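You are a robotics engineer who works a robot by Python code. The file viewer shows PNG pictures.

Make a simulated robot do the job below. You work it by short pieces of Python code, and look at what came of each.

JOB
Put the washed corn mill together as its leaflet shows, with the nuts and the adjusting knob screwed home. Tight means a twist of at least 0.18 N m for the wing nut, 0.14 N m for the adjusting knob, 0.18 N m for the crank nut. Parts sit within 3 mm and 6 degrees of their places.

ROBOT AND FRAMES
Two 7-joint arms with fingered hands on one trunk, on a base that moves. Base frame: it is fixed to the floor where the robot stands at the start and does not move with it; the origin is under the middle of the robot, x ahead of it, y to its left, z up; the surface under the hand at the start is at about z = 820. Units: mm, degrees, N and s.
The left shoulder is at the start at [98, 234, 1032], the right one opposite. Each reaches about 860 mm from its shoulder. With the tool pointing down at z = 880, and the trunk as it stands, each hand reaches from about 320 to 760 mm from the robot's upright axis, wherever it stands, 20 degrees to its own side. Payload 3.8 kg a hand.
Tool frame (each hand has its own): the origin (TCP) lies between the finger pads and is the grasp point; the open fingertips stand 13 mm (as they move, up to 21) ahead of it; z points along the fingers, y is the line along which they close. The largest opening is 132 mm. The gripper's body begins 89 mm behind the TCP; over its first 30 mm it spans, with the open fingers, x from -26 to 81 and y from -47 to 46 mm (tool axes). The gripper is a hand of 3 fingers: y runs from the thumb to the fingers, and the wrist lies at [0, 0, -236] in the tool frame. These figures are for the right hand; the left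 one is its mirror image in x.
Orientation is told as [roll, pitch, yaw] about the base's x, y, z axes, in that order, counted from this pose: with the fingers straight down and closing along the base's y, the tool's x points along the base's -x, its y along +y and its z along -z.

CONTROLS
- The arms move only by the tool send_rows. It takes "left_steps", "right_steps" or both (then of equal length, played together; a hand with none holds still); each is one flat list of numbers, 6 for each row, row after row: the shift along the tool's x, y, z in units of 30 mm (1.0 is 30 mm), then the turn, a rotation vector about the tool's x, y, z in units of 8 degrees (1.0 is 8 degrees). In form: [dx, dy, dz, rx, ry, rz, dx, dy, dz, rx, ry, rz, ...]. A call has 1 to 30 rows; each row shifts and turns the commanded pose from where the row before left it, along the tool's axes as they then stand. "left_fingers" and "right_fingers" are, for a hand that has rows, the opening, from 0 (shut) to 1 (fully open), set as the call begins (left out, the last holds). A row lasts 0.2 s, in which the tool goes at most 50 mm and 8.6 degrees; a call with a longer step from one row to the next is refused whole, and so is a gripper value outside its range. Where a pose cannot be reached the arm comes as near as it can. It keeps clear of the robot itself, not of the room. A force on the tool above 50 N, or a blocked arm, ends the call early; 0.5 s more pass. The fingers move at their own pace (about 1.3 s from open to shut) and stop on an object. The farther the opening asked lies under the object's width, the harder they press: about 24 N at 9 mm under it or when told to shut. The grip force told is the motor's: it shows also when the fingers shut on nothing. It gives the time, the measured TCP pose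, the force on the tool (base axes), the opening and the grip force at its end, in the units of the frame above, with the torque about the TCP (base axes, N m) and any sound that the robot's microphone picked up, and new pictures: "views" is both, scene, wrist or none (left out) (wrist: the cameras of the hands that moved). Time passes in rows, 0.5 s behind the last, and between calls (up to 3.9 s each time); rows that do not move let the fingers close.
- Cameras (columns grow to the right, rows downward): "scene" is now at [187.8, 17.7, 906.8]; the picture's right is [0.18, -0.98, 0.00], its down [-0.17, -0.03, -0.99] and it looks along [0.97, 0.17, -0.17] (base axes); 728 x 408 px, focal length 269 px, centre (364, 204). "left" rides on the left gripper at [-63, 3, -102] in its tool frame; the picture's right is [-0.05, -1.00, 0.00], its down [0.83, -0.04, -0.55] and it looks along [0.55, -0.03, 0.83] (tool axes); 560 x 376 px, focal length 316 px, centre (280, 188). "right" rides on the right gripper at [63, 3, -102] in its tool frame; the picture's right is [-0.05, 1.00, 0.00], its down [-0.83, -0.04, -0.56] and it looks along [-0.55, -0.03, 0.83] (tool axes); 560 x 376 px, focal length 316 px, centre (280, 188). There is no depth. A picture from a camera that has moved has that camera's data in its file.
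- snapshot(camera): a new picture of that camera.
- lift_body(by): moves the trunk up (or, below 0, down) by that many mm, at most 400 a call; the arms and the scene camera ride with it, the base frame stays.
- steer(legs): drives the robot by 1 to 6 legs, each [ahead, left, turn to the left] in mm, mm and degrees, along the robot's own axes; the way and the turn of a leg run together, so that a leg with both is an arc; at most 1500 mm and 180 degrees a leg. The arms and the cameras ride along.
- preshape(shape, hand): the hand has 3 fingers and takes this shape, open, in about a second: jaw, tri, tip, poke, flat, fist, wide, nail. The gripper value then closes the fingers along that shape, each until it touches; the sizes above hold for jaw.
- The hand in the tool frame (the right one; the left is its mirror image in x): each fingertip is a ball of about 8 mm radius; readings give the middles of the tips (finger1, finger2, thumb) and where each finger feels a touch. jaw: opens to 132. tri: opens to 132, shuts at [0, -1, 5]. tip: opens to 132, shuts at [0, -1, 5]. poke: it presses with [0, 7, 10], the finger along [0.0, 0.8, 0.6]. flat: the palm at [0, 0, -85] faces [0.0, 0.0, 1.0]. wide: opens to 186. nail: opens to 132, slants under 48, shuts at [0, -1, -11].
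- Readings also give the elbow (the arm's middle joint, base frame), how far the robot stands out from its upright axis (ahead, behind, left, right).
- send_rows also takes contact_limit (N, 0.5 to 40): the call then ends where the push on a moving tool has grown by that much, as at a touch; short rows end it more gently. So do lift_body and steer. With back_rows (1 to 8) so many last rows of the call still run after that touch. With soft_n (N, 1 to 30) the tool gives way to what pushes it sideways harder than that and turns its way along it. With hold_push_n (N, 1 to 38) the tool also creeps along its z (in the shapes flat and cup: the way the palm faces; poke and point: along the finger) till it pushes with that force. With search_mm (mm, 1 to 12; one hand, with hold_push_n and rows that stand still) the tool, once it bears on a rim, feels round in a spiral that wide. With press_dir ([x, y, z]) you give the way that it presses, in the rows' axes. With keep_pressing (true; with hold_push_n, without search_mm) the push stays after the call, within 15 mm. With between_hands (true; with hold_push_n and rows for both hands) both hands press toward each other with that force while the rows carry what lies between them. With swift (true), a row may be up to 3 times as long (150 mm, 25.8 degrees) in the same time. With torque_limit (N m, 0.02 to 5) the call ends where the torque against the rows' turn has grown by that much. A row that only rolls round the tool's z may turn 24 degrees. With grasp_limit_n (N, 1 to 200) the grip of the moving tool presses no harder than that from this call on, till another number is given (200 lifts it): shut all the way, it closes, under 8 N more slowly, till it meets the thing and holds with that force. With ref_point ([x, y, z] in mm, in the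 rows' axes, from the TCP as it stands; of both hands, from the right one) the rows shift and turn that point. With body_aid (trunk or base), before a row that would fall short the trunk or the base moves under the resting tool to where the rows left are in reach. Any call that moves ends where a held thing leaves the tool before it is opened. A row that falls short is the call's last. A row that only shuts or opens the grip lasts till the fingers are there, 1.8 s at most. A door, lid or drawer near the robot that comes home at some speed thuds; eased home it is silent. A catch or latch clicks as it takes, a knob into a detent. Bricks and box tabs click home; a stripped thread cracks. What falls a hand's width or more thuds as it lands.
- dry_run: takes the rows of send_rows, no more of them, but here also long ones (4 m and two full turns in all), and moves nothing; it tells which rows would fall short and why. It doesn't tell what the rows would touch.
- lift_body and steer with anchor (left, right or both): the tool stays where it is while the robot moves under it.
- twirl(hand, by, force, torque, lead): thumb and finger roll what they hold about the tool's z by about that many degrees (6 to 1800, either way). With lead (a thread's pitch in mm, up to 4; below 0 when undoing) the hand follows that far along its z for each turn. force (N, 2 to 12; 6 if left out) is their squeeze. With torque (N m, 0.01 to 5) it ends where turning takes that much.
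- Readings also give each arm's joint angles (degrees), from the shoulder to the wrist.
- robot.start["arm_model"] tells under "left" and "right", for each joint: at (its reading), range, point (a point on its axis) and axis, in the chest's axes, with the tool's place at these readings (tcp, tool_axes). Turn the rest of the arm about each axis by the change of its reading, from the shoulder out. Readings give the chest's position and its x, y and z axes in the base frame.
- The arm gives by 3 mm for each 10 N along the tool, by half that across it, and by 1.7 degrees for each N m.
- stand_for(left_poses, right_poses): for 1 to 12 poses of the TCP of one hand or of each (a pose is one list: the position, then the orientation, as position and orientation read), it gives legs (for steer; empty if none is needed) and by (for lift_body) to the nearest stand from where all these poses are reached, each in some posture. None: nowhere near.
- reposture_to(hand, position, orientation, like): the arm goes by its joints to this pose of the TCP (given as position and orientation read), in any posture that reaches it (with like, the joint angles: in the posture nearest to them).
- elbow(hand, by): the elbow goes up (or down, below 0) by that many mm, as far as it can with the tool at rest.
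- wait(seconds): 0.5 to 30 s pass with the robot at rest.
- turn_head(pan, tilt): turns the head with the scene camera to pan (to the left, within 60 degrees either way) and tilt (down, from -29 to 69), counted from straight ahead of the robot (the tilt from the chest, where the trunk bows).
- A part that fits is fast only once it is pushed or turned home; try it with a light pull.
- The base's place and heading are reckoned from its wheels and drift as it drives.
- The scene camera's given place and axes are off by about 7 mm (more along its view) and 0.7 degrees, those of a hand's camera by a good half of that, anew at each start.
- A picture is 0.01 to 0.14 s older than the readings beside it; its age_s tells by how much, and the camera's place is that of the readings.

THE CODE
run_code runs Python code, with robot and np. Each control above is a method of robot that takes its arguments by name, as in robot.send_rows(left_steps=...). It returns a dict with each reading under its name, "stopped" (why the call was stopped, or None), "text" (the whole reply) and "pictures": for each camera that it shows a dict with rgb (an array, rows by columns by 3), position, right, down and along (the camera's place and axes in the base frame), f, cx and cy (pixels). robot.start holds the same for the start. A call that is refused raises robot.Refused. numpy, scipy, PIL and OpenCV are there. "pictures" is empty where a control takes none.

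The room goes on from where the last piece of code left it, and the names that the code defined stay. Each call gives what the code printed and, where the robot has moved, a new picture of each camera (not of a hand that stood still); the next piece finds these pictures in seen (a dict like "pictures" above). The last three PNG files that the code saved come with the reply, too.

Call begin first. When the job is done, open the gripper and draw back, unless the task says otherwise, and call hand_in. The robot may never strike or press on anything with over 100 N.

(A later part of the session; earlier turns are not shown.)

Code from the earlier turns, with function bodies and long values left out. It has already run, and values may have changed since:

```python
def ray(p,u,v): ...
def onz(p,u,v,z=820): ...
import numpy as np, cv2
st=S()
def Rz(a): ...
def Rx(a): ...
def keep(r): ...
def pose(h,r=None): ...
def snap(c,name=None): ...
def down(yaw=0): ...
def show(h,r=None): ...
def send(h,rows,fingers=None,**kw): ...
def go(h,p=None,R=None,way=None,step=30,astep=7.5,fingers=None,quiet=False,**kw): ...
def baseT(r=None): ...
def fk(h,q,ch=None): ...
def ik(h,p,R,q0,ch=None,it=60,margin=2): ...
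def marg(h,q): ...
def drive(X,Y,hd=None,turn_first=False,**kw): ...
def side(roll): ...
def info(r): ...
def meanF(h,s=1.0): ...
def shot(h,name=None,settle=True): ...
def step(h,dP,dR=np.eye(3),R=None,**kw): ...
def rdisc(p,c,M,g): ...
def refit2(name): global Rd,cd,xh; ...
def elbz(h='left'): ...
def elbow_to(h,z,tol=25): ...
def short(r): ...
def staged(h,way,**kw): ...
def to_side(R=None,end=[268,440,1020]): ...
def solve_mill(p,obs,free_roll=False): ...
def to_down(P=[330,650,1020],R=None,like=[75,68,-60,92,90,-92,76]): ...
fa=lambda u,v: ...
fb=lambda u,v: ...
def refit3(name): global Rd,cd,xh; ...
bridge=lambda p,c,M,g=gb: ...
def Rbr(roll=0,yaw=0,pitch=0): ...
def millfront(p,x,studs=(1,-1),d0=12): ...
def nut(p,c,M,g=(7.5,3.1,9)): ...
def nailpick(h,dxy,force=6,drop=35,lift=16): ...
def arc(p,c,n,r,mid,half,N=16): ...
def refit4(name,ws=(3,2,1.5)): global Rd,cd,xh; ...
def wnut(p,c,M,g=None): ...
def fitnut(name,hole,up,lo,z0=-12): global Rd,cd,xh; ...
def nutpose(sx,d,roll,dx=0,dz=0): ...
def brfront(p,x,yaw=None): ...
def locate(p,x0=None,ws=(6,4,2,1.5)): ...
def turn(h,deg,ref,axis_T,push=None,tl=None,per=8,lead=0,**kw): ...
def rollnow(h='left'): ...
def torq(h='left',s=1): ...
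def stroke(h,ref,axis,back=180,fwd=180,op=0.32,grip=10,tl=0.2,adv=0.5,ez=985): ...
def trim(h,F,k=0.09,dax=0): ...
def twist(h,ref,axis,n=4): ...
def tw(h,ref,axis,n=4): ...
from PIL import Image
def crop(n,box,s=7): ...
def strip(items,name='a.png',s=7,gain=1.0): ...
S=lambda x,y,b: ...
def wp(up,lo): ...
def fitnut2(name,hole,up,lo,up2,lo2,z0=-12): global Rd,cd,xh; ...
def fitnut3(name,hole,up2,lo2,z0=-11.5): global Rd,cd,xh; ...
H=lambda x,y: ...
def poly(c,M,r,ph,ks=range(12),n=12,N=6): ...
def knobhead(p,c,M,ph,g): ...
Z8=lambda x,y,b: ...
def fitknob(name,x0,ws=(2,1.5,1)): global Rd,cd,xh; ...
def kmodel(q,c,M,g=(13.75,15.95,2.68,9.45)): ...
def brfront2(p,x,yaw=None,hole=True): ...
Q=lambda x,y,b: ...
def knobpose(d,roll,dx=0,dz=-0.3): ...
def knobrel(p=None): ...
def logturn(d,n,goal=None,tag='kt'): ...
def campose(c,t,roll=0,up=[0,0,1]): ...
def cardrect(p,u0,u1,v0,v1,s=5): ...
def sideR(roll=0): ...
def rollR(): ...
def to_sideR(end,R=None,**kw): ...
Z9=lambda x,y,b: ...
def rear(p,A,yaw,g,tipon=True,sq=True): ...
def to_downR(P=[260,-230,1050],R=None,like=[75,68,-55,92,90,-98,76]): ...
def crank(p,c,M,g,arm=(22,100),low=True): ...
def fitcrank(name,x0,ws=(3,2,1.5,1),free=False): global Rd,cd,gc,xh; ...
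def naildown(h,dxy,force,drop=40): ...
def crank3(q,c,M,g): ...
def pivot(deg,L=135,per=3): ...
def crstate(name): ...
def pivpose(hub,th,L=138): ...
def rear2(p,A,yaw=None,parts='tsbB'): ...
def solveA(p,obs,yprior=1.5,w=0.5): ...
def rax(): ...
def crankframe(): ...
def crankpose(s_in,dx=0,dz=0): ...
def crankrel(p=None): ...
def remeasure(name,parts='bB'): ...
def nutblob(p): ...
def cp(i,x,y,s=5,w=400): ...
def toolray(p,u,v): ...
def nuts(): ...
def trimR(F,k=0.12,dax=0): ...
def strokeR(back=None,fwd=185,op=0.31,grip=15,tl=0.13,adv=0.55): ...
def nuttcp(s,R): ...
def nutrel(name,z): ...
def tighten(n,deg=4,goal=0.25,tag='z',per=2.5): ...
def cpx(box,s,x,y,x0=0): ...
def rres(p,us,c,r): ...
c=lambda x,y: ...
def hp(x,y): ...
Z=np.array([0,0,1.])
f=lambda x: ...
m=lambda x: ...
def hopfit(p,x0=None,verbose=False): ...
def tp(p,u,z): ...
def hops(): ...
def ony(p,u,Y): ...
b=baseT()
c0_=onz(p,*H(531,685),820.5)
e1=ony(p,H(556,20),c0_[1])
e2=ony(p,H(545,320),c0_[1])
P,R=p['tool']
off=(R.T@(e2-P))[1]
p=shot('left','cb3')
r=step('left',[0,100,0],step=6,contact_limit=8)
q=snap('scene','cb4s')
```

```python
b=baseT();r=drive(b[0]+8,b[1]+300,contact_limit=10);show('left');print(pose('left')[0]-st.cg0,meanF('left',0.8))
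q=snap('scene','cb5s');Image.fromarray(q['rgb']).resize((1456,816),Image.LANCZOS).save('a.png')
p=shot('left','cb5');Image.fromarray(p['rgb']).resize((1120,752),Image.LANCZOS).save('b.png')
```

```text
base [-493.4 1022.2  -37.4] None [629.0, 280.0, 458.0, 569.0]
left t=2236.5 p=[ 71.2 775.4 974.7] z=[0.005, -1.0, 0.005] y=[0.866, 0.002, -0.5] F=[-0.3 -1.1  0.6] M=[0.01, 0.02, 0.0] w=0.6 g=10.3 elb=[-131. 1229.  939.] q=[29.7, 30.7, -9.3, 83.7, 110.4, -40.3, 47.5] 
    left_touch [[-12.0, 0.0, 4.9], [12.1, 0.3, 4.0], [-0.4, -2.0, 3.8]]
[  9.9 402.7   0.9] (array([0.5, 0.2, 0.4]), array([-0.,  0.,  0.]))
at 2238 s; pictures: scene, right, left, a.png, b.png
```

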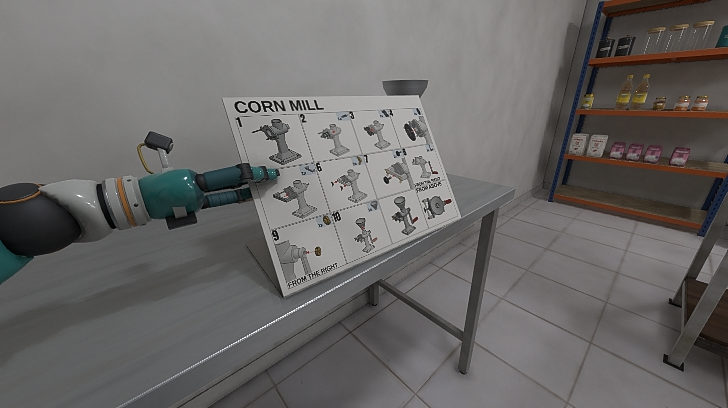

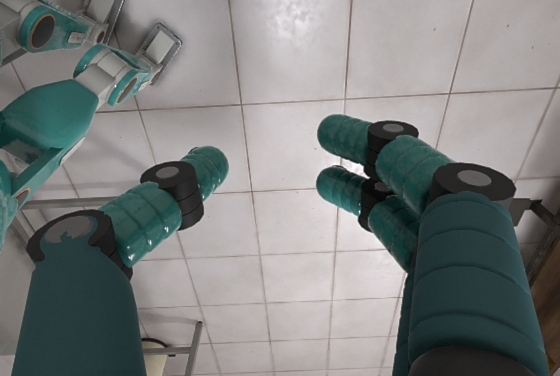

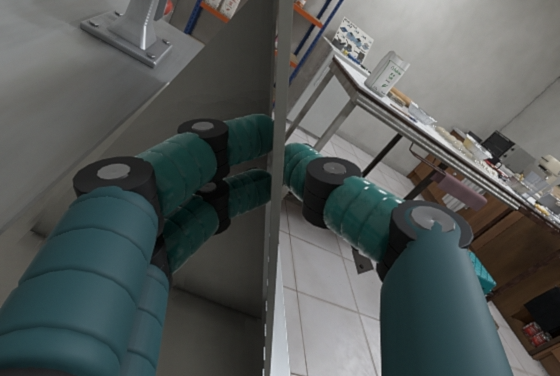

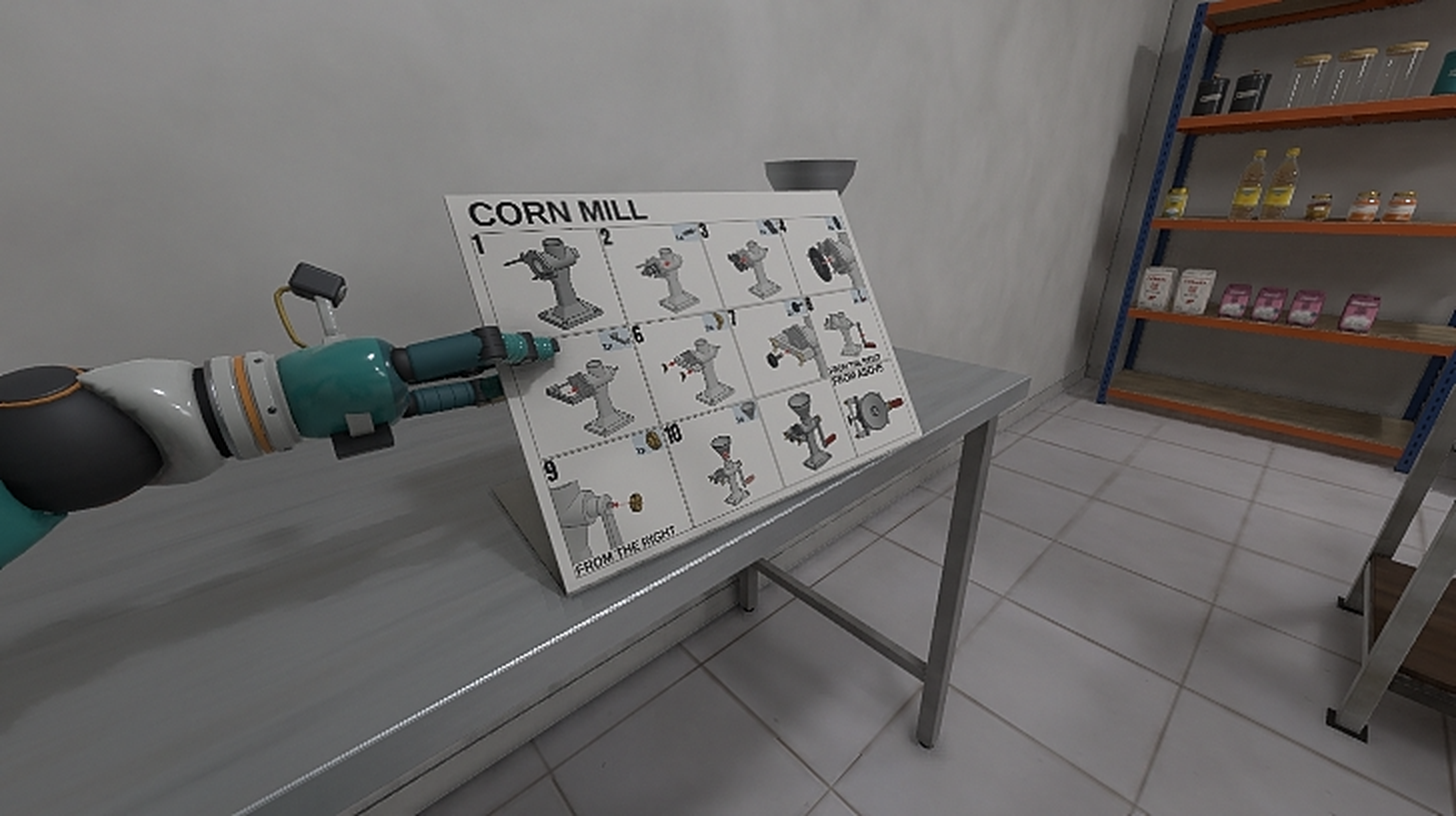

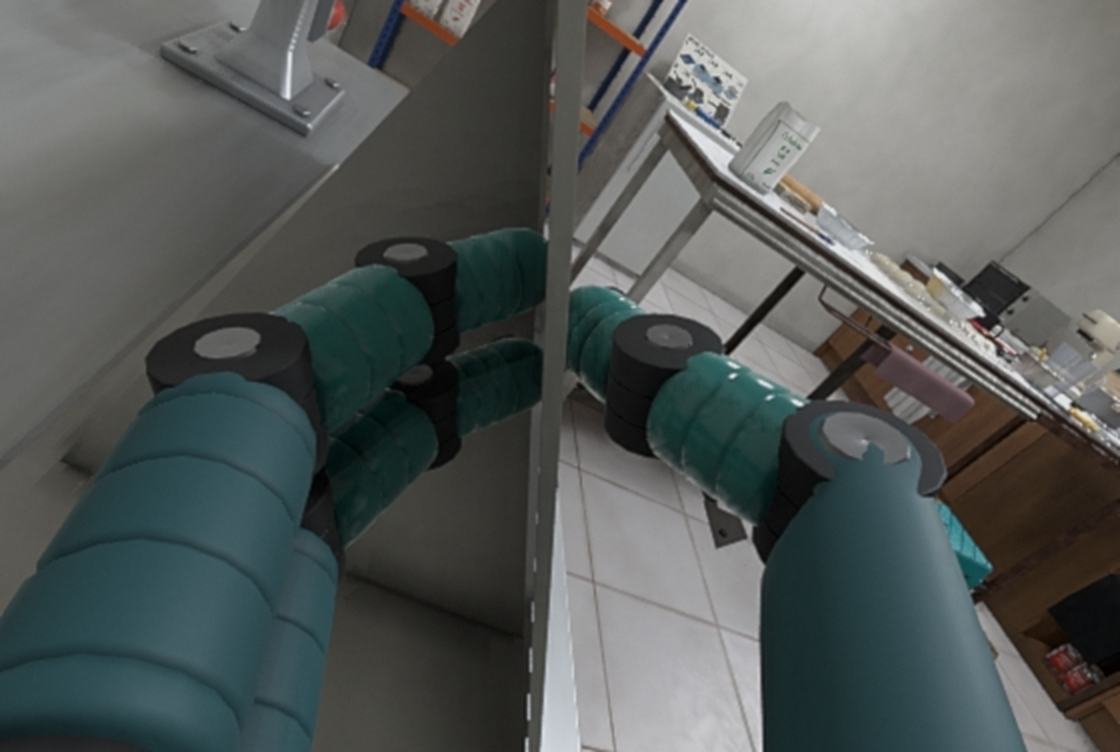

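```python
q=st.pics['t2s']
print('sheet',[onz(q,*H(*u),821).round() for u in [(250,488),(277,441),(500,468),(652,432)]])
print('box',[onz(q,*H(*u),820).round() for u in [(478,373),(446,357),(533,360)]],'label',onz(q,*H(420,326),895).round())
P,R=pose('left');q0=st.last['left_joint angles']
for d,yaw in (([80,0,0],-8),([80,0,0],0),([80,40,0],-8),([10,40,0],3)):
    qq,e=ik('left',P+d,Rz(yaw)@R,q0);print(d,np.round(qq),round(e,1),np.round(marg('left',qq).min()),fk('left',qq)[2][3:6].round().tolist())
```

```text
sheet [array([-198., 1227.,  821.]), array([-170., 1340.,  821.]), array([  -7., 1109.,  821.]), array([ 157., 1079.,  821.])]
box [array([  83., 1443.,  820.]), array([  73., 1568.,  820.]), array([ 175., 1452.,  820.])] label [  27. 1486.  895.]
[80, 0, 0] [ 49.  30.  -5.  46. 121. -64.  29.] 0.2 43.0 [[-74.0, 1160.0, 1002.0], [13.0, 1121.0, 976.0], [182.0, 1010.0, 974.0]]
[80, 0, 0] [ 41.  30.  -5.  60. 117. -52.  36.] 0.0 47.0 [[-94.0, 1185.0, 973.0], [-9.0, 1137.0, 956.0], [150.0, 1012.0, 974.0]]
[80, 40, 0] [ 43.  34.  -4.  52. 122. -66.  31.] 0.1 42.0 [[-79.0, 1194.0, 992.0], [11.0, 1157.0, 969.0], [182.0, 1050.0, 974.0]]
[10, 40, 0] [ 25.  34.  -6.  88. 111. -39.  49.] 0.0 53.0 [[-140.0, 1264.0, 936.0], [-62.0, 1201.0, 932.0], [67.0, 1051.0, 974.0]]
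at 2238 s; pictures: none, as the robot has not moved
```

```python
P,R=pose('left');st.cR=R.copy()
r=go('left',P+[80,0,0],Rz(-6)@R,step=6,astep=2,contact_limit=8);print(r['stopped'])
if not r['stopped']:
    b=baseT();r=drive(b[0],b[1]+170,contact_limit=10);print(pose('left')[0]-st.cg0)
q=snap('scene','cb6s');Image.fromarray(q['rgb']).resize((1456,816),Image.LANCZOS).save('a.png')
```

```text
left t=2241.4 p=[150.7 774.6 980. ] z=[-0.102, -0.995, 0.008] y=[0.863, -0.093, -0.497] F=[-0.1 -0.4 -1.2] M=[0.05, -0.02, 0.01] w=1.2 g=10.4 elb=[ -78. 1166.  994.] q=[46.5, 30.2, -4.0, 50.9, 118.9, -61.3, 31.9] 
    left_touch [[-12.3, -0.3, 5.3], [10.9, 0.0, 3.9], [0.5, -3.1, 4.2]]
None
base [-493.5 1191.5  -37.2] None [694.0, 280.0, 445.0, 569.0]
[ 88.2 574.5   6.5]
at 2246 s; pictures: scene, right, left, a.png
```

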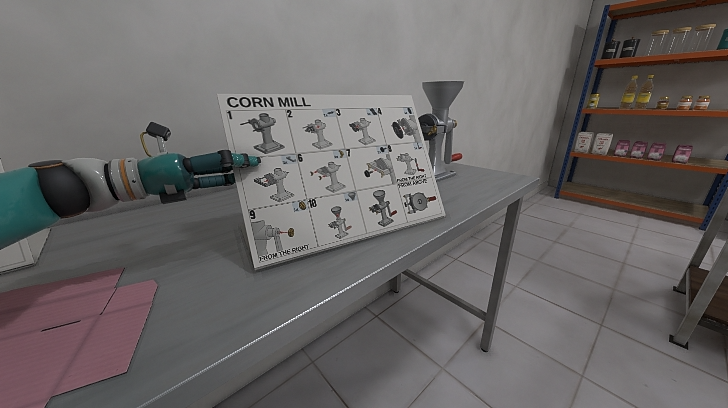

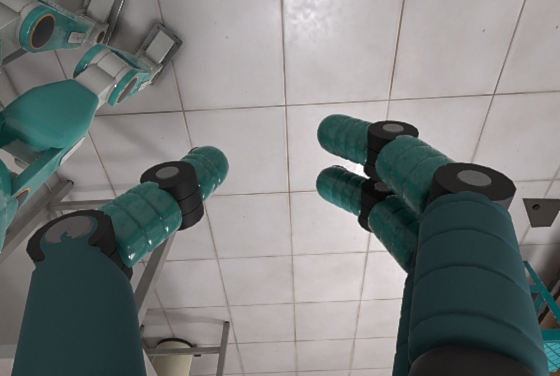

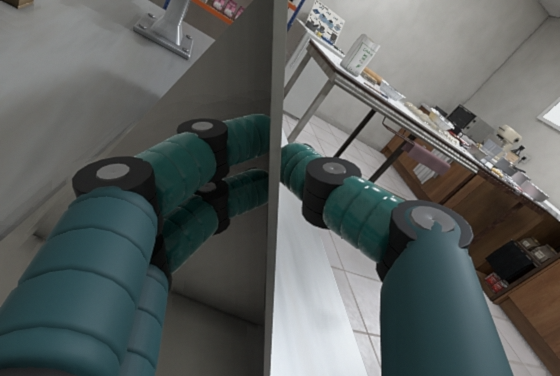

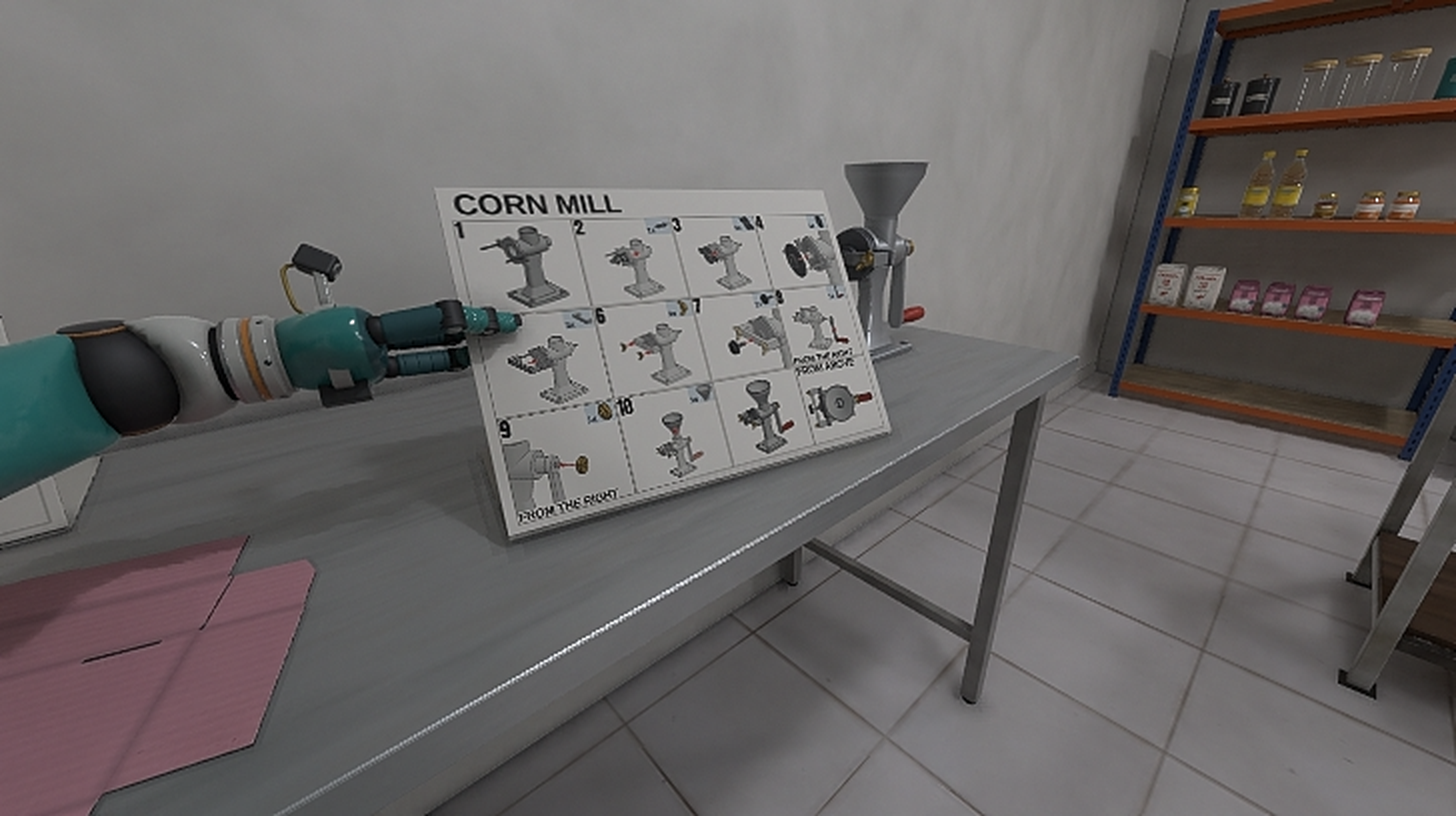

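```python
P,R=pose('left')
r=go('left',[st.cg0[0]+20,P[1],975.5],Rz(5)@st.cR,step=5,astep=2,contact_limit=8);print(r['stopped'],pose('left')[0]-st.cg0,meanF('left',0.6))
q=snap('scene','cb7s');Image.fromarray(q['rgb']).resize((1456,816),Image.LANCZOS).save('a.png')
p=shot('left','cb7');Image.fromarray(p['rgb']).resize((1120,752),Image.LANCZOS).save('b.png')
```

```text
left t=2249.6 p=[ 83.3 947.6 982.5] z=[0.086, -0.996, 0.009] y=[0.868, 0.07, -0.492] F=[-0.1  0.6 -0.7] M=[0.02, 0.03, -0.01] w=1.1 g=10.5 elb=[-132. 1403.  936.] q=[29.2, 30.8, -9.3, 86.1, 105.9, -35.1, 51.8] 
    left_touch [[-11.8, -0.2, 5.4], [10.6, 0.0, 4.3], [0.5, -3.0, 4.8]]
None [ 22.  574.8   8.7] (array([ 0.3, -0.5, -2.5]), array([ 0.,  0., -0.]))
at 2251 s; pictures: scene, left, a.png, b.png
```

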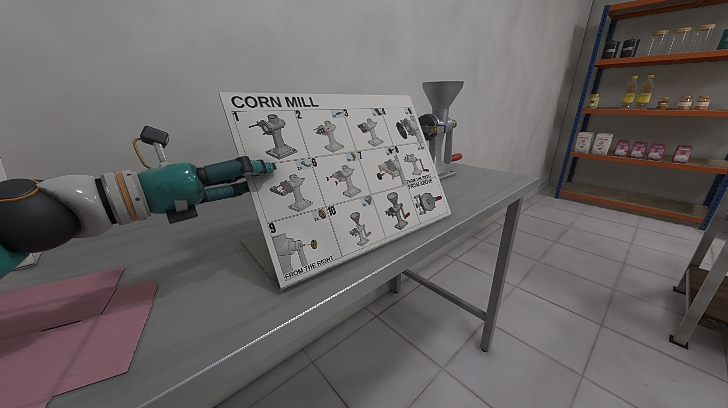

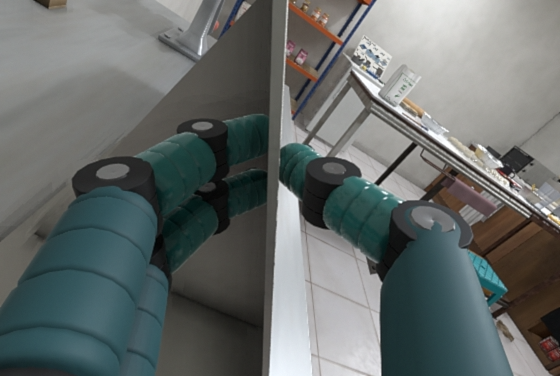

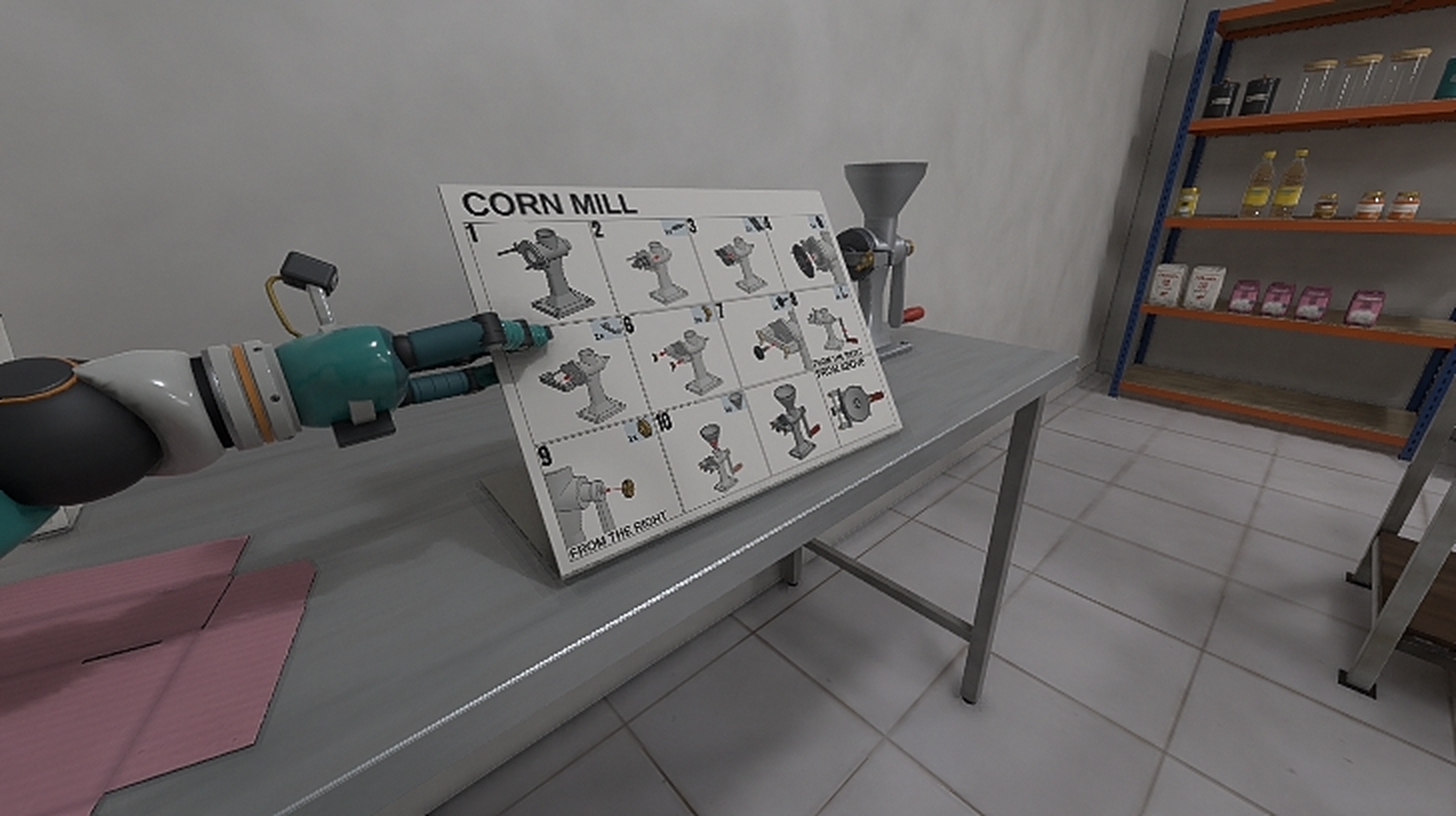

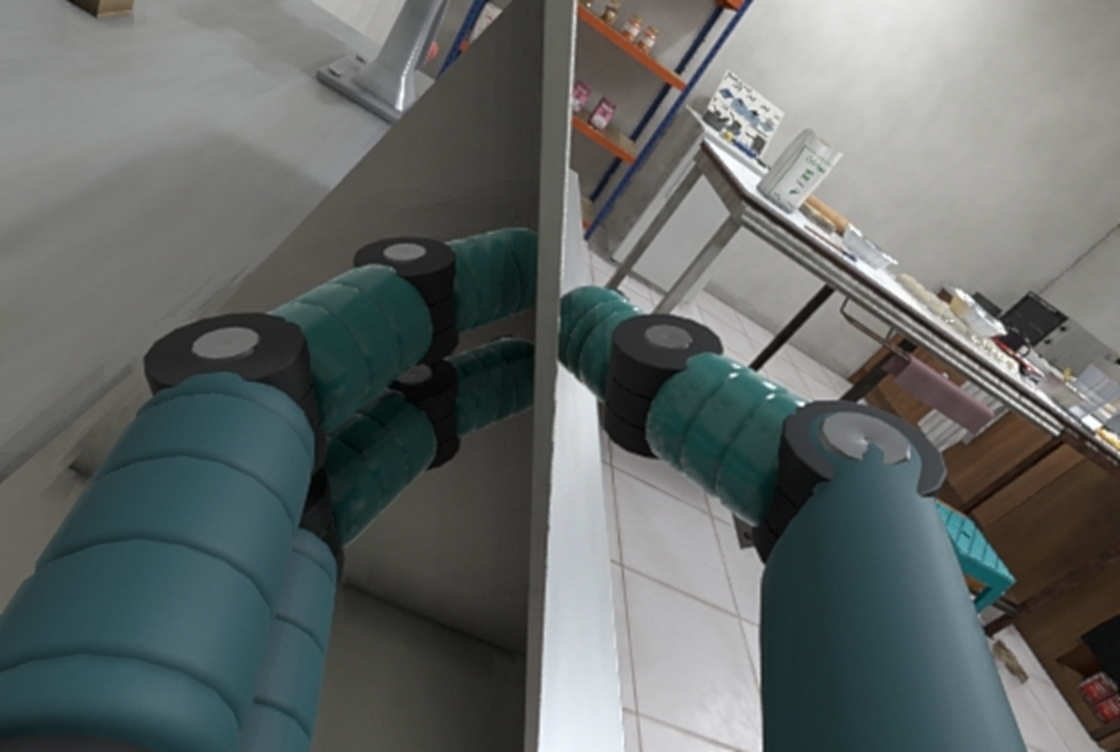

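```python
r=step('left',[0,0,-8],step=2);print(meanF('left',0.6),pose('left')[0]-st.cg0)
q=snap('scene','cb8s');Image.fromarray(q['rgb']).resize((1456,816),Image.LANCZOS).save('a.png')
q7=st.pics['cb7s']
E=[onz(q7,*H(*u),819.5) for u in [(277,813),(660,597),(950,432),(1078,357)]];print('edge',np.round(E))
print('R',onz(q7,*H(903,428),820.5),'L',onz(q7,*H(563,579),828),'mill base corner',onz(q7,*H(914,346),828),'sheet corners',onz(q7,*H(255,745),821),onz(q7,*H(315,571),821))
```

```text
left t=2251.7 p=[ 80.3 947.7 974.4] z=[0.088, -0.996, 0.01] y=[0.867, 0.072, -0.494] F=[-0.6  0.5 -0.1] M=[0.0, 0.01, 0.03] w=1.1 g=10.2 elb=[-141. 1403.  934.] q=[28.7, 29.9, -8.9, 85.3, 106.4, -35.6, 50.0] 
    left_touch [[-11.9, 0.1, 5.2], [11.5, -0.6, 3.7], [-0.2, -3.0, 5.0]]
(array([-0.5, -1.2,  2. ]), array([-0.,  0.,  0.])) [ 18.9 575.    0.5]
edge [[ -82. 1136.  820.]
 [ -65.  927.  820.]
 [ -29.  517.  820.]
 [  14.   67.  820.]]
R [  9.3 553.2 820.5] L [-16.7 976.5 828. ] mill base corner [205.3 255.7 828. ] sheet corners [ -35.9 1144.9  821. ] [ 110.4 1116.1  821. ]
at 2252 s; pictures: scene, left, a.png
```

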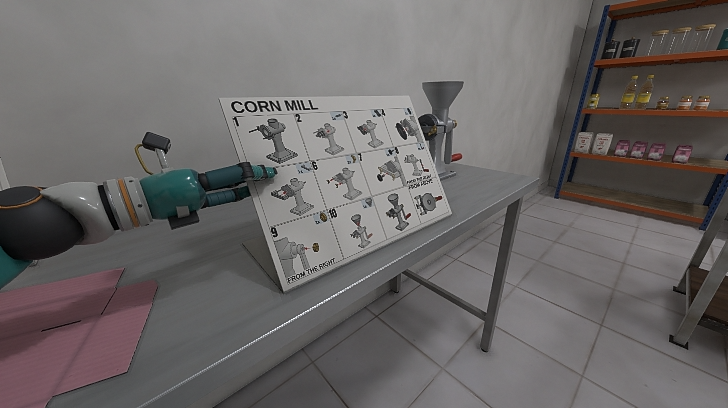

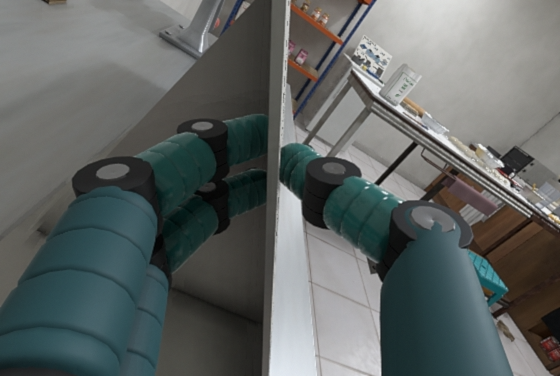

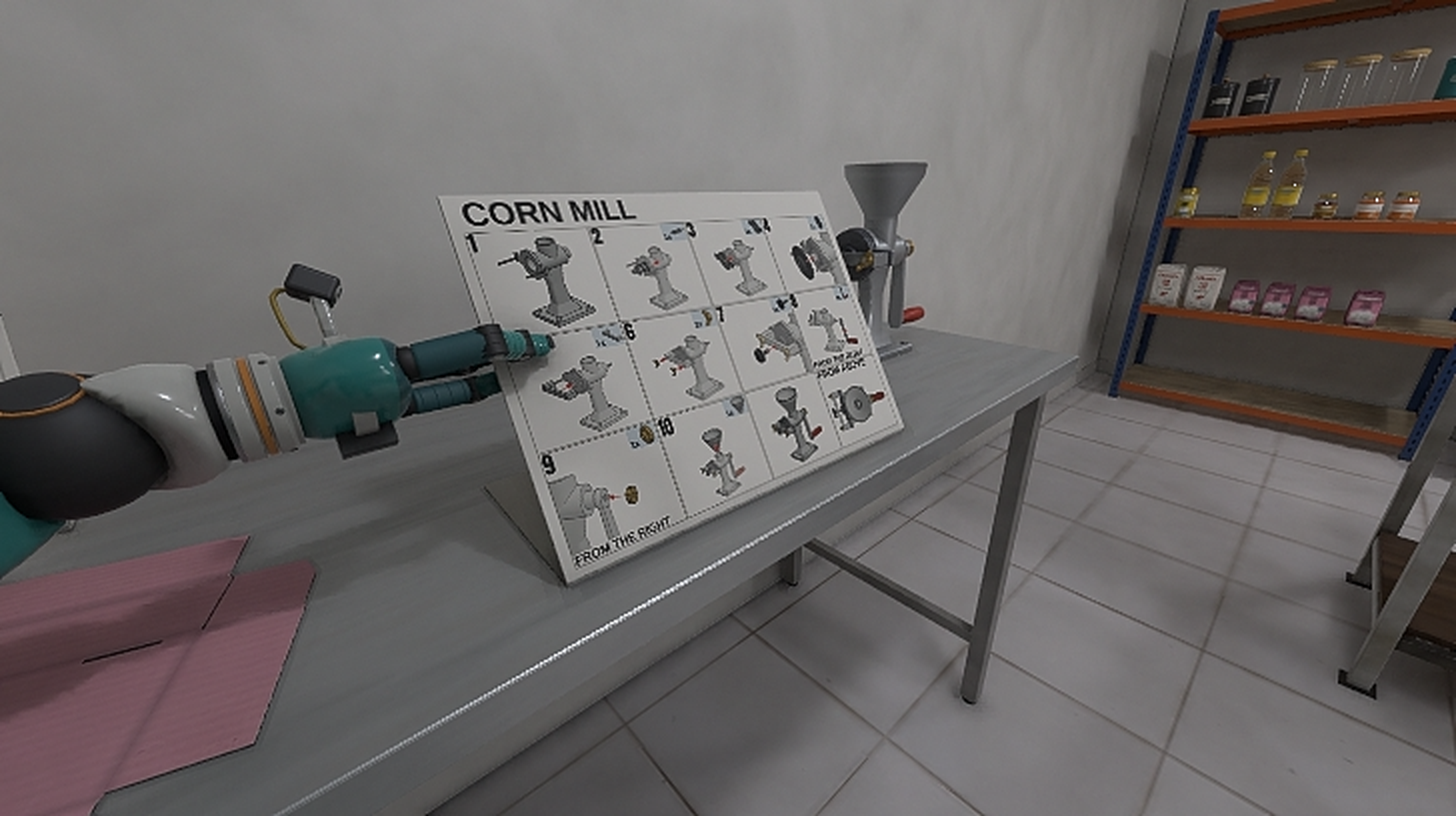

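```python
q=st.pics['cardhome'];print('home sheet corner',onz(q,*H(147,408),821))
ty=Rz(5)[:,1];tx=Rz(5)[:,0]
r=step('left',-24*tx,Rz(3),step=4,contact_limit=8);print(r['stopped'])
r=step('left',-43*ty+np.array([0,0,974.3-pose('left')[0][2]]),step=4,contact_limit=8);print(r['stopped'],meanF('left',0.6))
q=snap('scene','cb9s');Image.fromarray(q['rgb']).resize((1456,816),Image.LANCZOS).save('a.png')
```

```text
home sheet corner [  12.9 1058.4  821. ]
left t=2254.0 p=[ 57.9 944.3 974.5] z=[0.138, -0.99, 0.009] y=[0.858, 0.115, -0.5] F=[ 0.6 -0.4  0. ] M=[0.02, -0.02, 0.03] w=1.1 g=10.1 elb=[-147. 1419.  930.] q=[25.5, 31.0, -12.9, 93.0, 99.2, -27.4, 58.7] 
    left_touch [[-11.9, 0.0, 5.1], [11.3, 0.5, 4.6], [0.2, -3.8, 4.2]]
None
left t=2256.6 p=[ 61.2 902.4 974.3] z=[0.138, -0.99, 0.009] y=[0.858, 0.115, -0.5] F=[0.4 0.8 0.2] M=[-0.0, 0.02, -0.02] w=1.1 g=9.3 elb=[-138. 1378.  931.] q=[31.2, 27.3, -15.3, 86.7, 97.4, -26.2, 58.3] 
    left_touch [[-12.4, 0.1, 5.2], [12.3, 0.7, 3.9], [1.1, -2.8, 4.3]]
None (array([ 0.3, -0.4, -0.2]), array([-0.,  0., -0.]))
at 2257 s; pictures: scene, left, a.png
```

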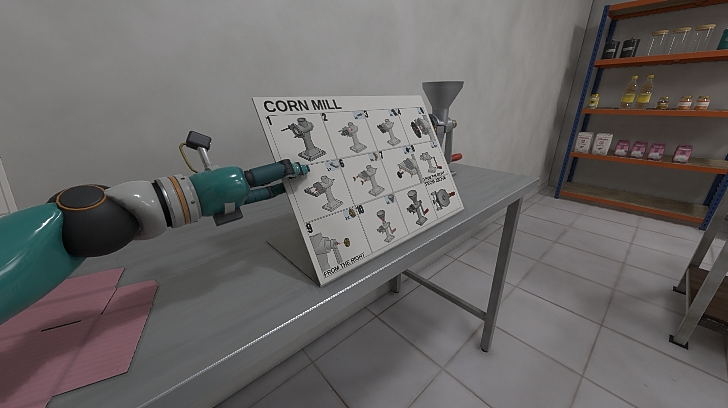

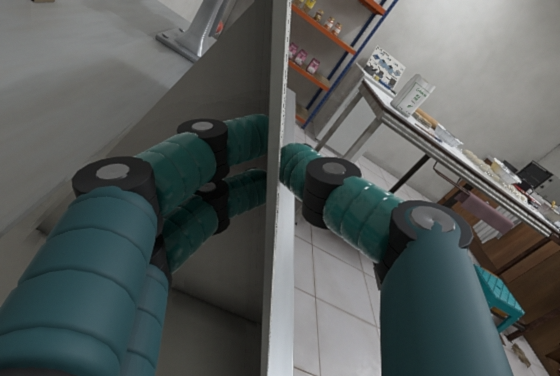

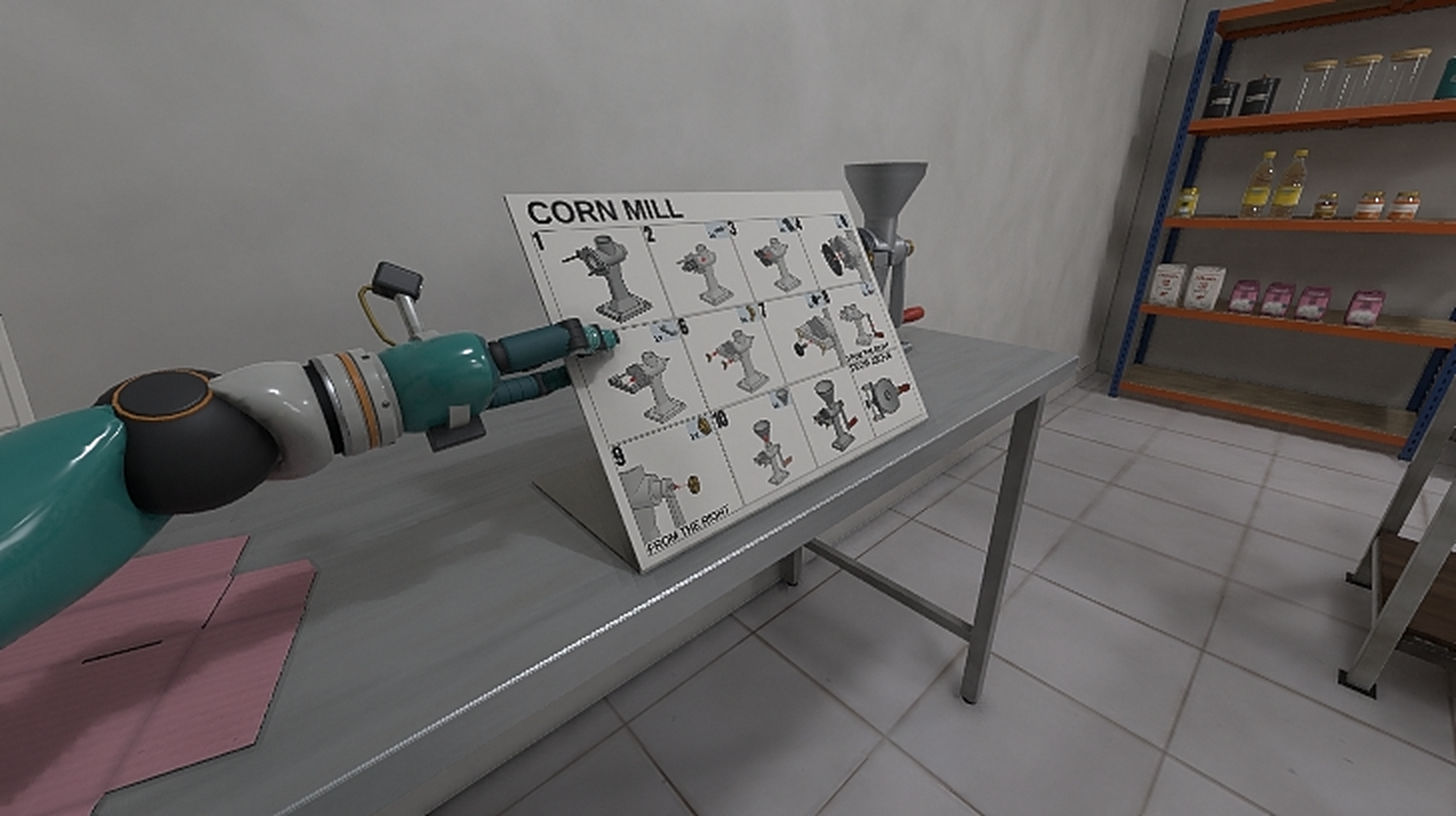

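```python
q=st.pics['cb9s']
Rr,Ll=onz(q,*H(929,418),820.5),onz(q,*H(641,573),820.5);e0,e1=E[2],E[1];n=np.cross(e1-e0,Z);n/=np.linalg.norm(n)
print(Rr,Ll,'from edge',(Rr-e0)@n,(Ll-e0)@n,'from table end',np.linalg.norm(Rr-E[3]))
r=send('left',[[0]*6]*2,fingers=0.3)
P,R=pose('left');r=step('left',-65*R[:,2],step=6,contact_limit=5);print(r['stopped'])
r=step('left',[-40,0,60],step=12);info(r)
q=snap('scene','cb10s');Image.fromarray(q['rgb']).resize((1456,816),Image.LANCZOS).save('a.png')
```

```text
[  8.8 501.9 820.5] [-35.4 925.8 820.5] from edge 36.814547202567205 29.114806952211236 from table end 435.28975264249846
left t=2261.8 p=[ 53.4 966.  973.8] z=[0.138, -0.99, 0.009] y=[0.858, 0.115, -0.5] F=[ 0.1  0.8 -0.1] M=[-0.01, -0.01, 0.01] w=39.8 g=0.1 elb=[-153. 1440.  928.] q=[22.4, 33.2, -11.9, 96.3, 101.0, -27.4, 58.3] 
None
left t=2263.6 p=[  13.8  966.1 1032. ] z=[0.147, -0.989, 0.01] y=[0.859, 0.123, -0.497] F=[ 0.1 -0.  -0.6] M=[0.03, 0.01, -0.01] w=39.8 g=0.2 elb=[-132. 1466.  953.] q=[22.9, 40.8, -16.6, 111.1, 75.2, -21.1, 93.0] 
  > left joints allow a turn about the tool's z of: [360.0, -100.0]
at 2264 s; pictures: scene, left, a.png
```

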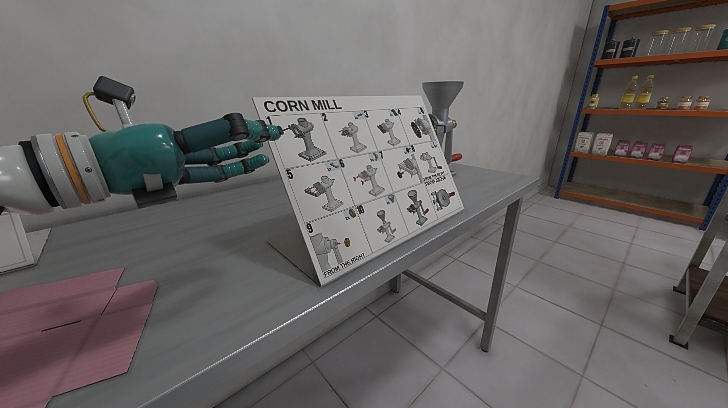

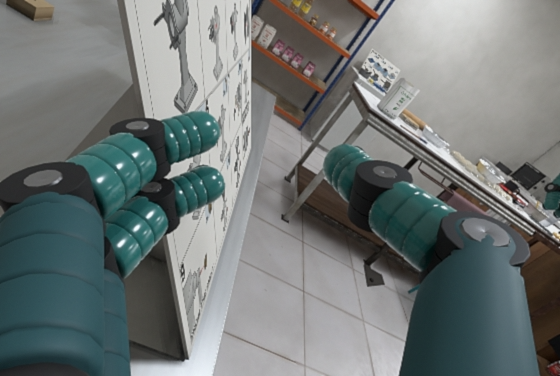

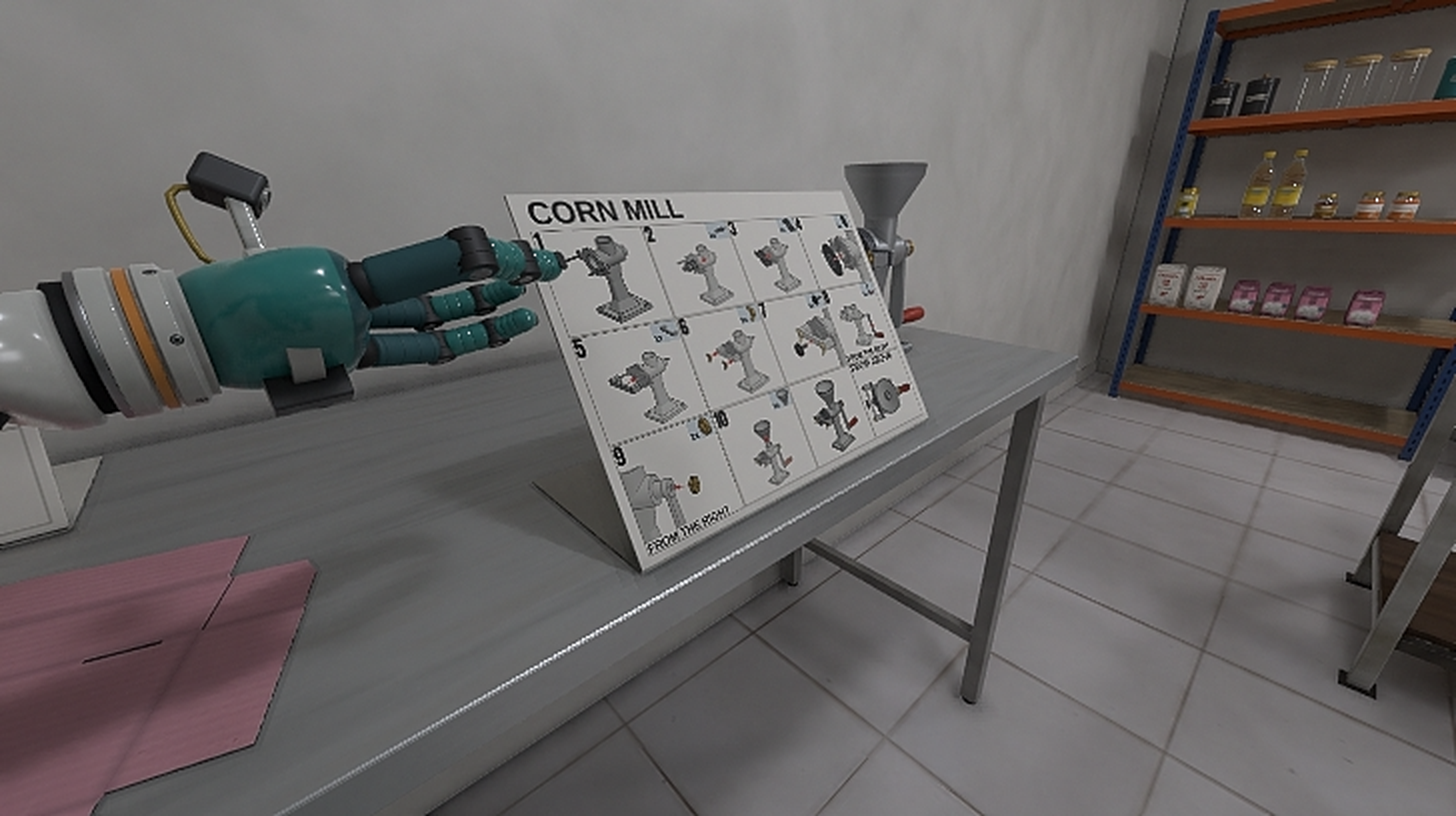

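```python
R=side(0)
r=go('left',[25,1000,1045],R,step=15,astep=6);info(r)
for P,Rr,ez in [([40,1010,1045],Rx(20)@R,1030),([55,1045,1045],Rx(42)@R,1090),([70,1085,1045],Rx(65)@R,1150),([70,1120,1055],down(-90),1180)]:
    if elbz('left')<ez-25: r=keep(robot.elbow(hand='left',by=40.))
    r=go('left',P,Rr,step=20,astep=6)
    if short(r): info(r);break
b=baseT();Pp=np.array([b[0],b[1],1075])+Rz(b[2])@np.array([371,315,0])
r=go('left',Pp,down(-90),step=25);info(r)
```

```text
left t=2265.1 p=[  22.8 1000.3 1045.3] z=[-0.009, -1.0, -0.001] y=[1.0, -0.009, 0.005] F=[-0.6  0.6 -0.2] M=[-0.01, 0.04, 0.0] w=39.8 g=0.0 elb=[-129. 1480.  963.] q=[22.3, 43.3, -8.5, 106.4, 105.4, -34.3, 37.7] 
  > left joints allow a turn about the tool's z of: [210.0, -170.0]
left t=2267.3 p=[  40.3 1008.7 1043.8] z=[0.002, -0.94, -0.34] y=[1.0, 0.002, 0.001] F=[ 0.1 -0.2 -0.7] M=[0.02, 0.04, 0.01] w=39.8 g=0.0 elb=[ -51. 1515. 1129.] q=[43.9, 73.8, -39.0, 108.6, 109.7, -23.5, 57.6] 
left t=2268.6 p=[  56.1 1046.6 1046.4] z=[-0.0, -0.743, -0.669] y=[1.0, 0.004, -0.005] F=[-0.9 -0.1  0.2] M=[0.01, 0.01, 0.0] w=39.8 g=0.0 elb=[ -40. 1505. 1189.] q=[59.8, 79.4, -46.9, 105.9, 103.9, -46.5, 72.0] 
left t=2270.2 p=[  67.7 1084.3 1044.1] z=[-0.001, -0.423, -0.906] y=[1.0, -0.002, 0.0] F=[ 0.1 -0.6 -0.7] M=[-0.0, 0.02, 0.03] w=39.8 g=0.0 elb=[ -26. 1461. 1216.] q=[73.9, 75.5, -53.5, 98.3, 100.1, -73.6, 76.3] 
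left t=2271.6 p=[  71.  1119.5 1056.2] z=[0.0, 0.0, -1.0] y=[1.0, -0.002, 0.0] F=[ 0.1 -0.  -0.4] M=[0.02, 0.0, -0.02] w=39.8 g=0.0 elb=[ -18. 1401. 1244.] q=[87.4, 67.0, -63.5, 88.2, 97.0, -98.6, 78.2] 
left t=2274.0 p=[  -6.8 1217.8 1075.7] z=[-0.0, -0.002, -1.0] y=[1.0, -0.002, 0.0] F=[-0.2  0.1  0.1] M=[-0.03, 0.02, 0.02] w=39.8 g=0.0 elb=[ -51. 1512. 1268.] q=[82.0, 87.5, -56.8, 115.9, 106.2, -97.0, 86.6] 
  > left joints allow a turn about the tool's z of: [260.0, -80.0]
at 2274 s; pictures: scene, left
```

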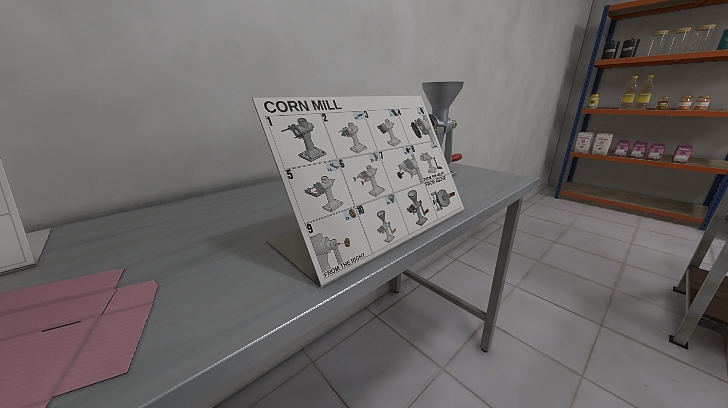

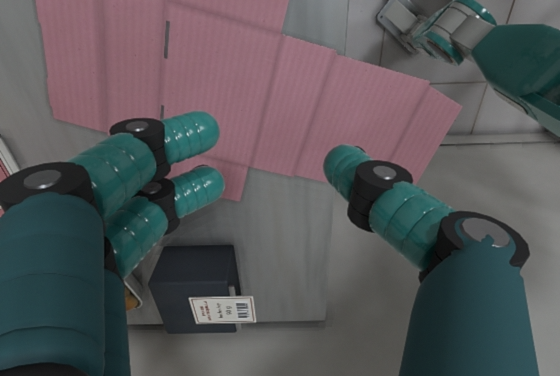

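```python
r=drive(-520,850)
r=drive(-520,850,2.5)
r=drive(-480,260)
r=drive(-385,245)
q0=st.pics['cardhome'];a=q0['along'];print(np.degrees(np.arctan2(a[1],a[0])),np.degrees(np.arcsin(-a[2])))
r=keep(robot.turn_head(pan=float(np.degrees(np.arctan2(a[1],a[0]))),tilt=float(np.degrees(np.arcsin(-a[2])))))
q=snap('scene','fin3');print(q['position'],q['along'])
Image.fromarray(q['rgb']).resize((1456,816),Image.LANCZOS).save('a.png')
```

```text
base [-528.2  849.   -37.5] None [473.0, 280.0, 591.0, 570.0]
base [-515.8  855.2    2.4] None [473.0, 280.0, 592.0, 569.0]
base [-483.8  245.7    2.4] None [473.0, 280.0, 591.0, 570.0]
base [-388.5  247.2    2.6] None [472.0, 280.0, 591.0, 569.0]
24.735906413134522 25.055755179839853
[-192.9  298.  1075.3] [ 0.8  0.4 -0.4]
at 2289 s; pictures: scene, right, left, a.png
```

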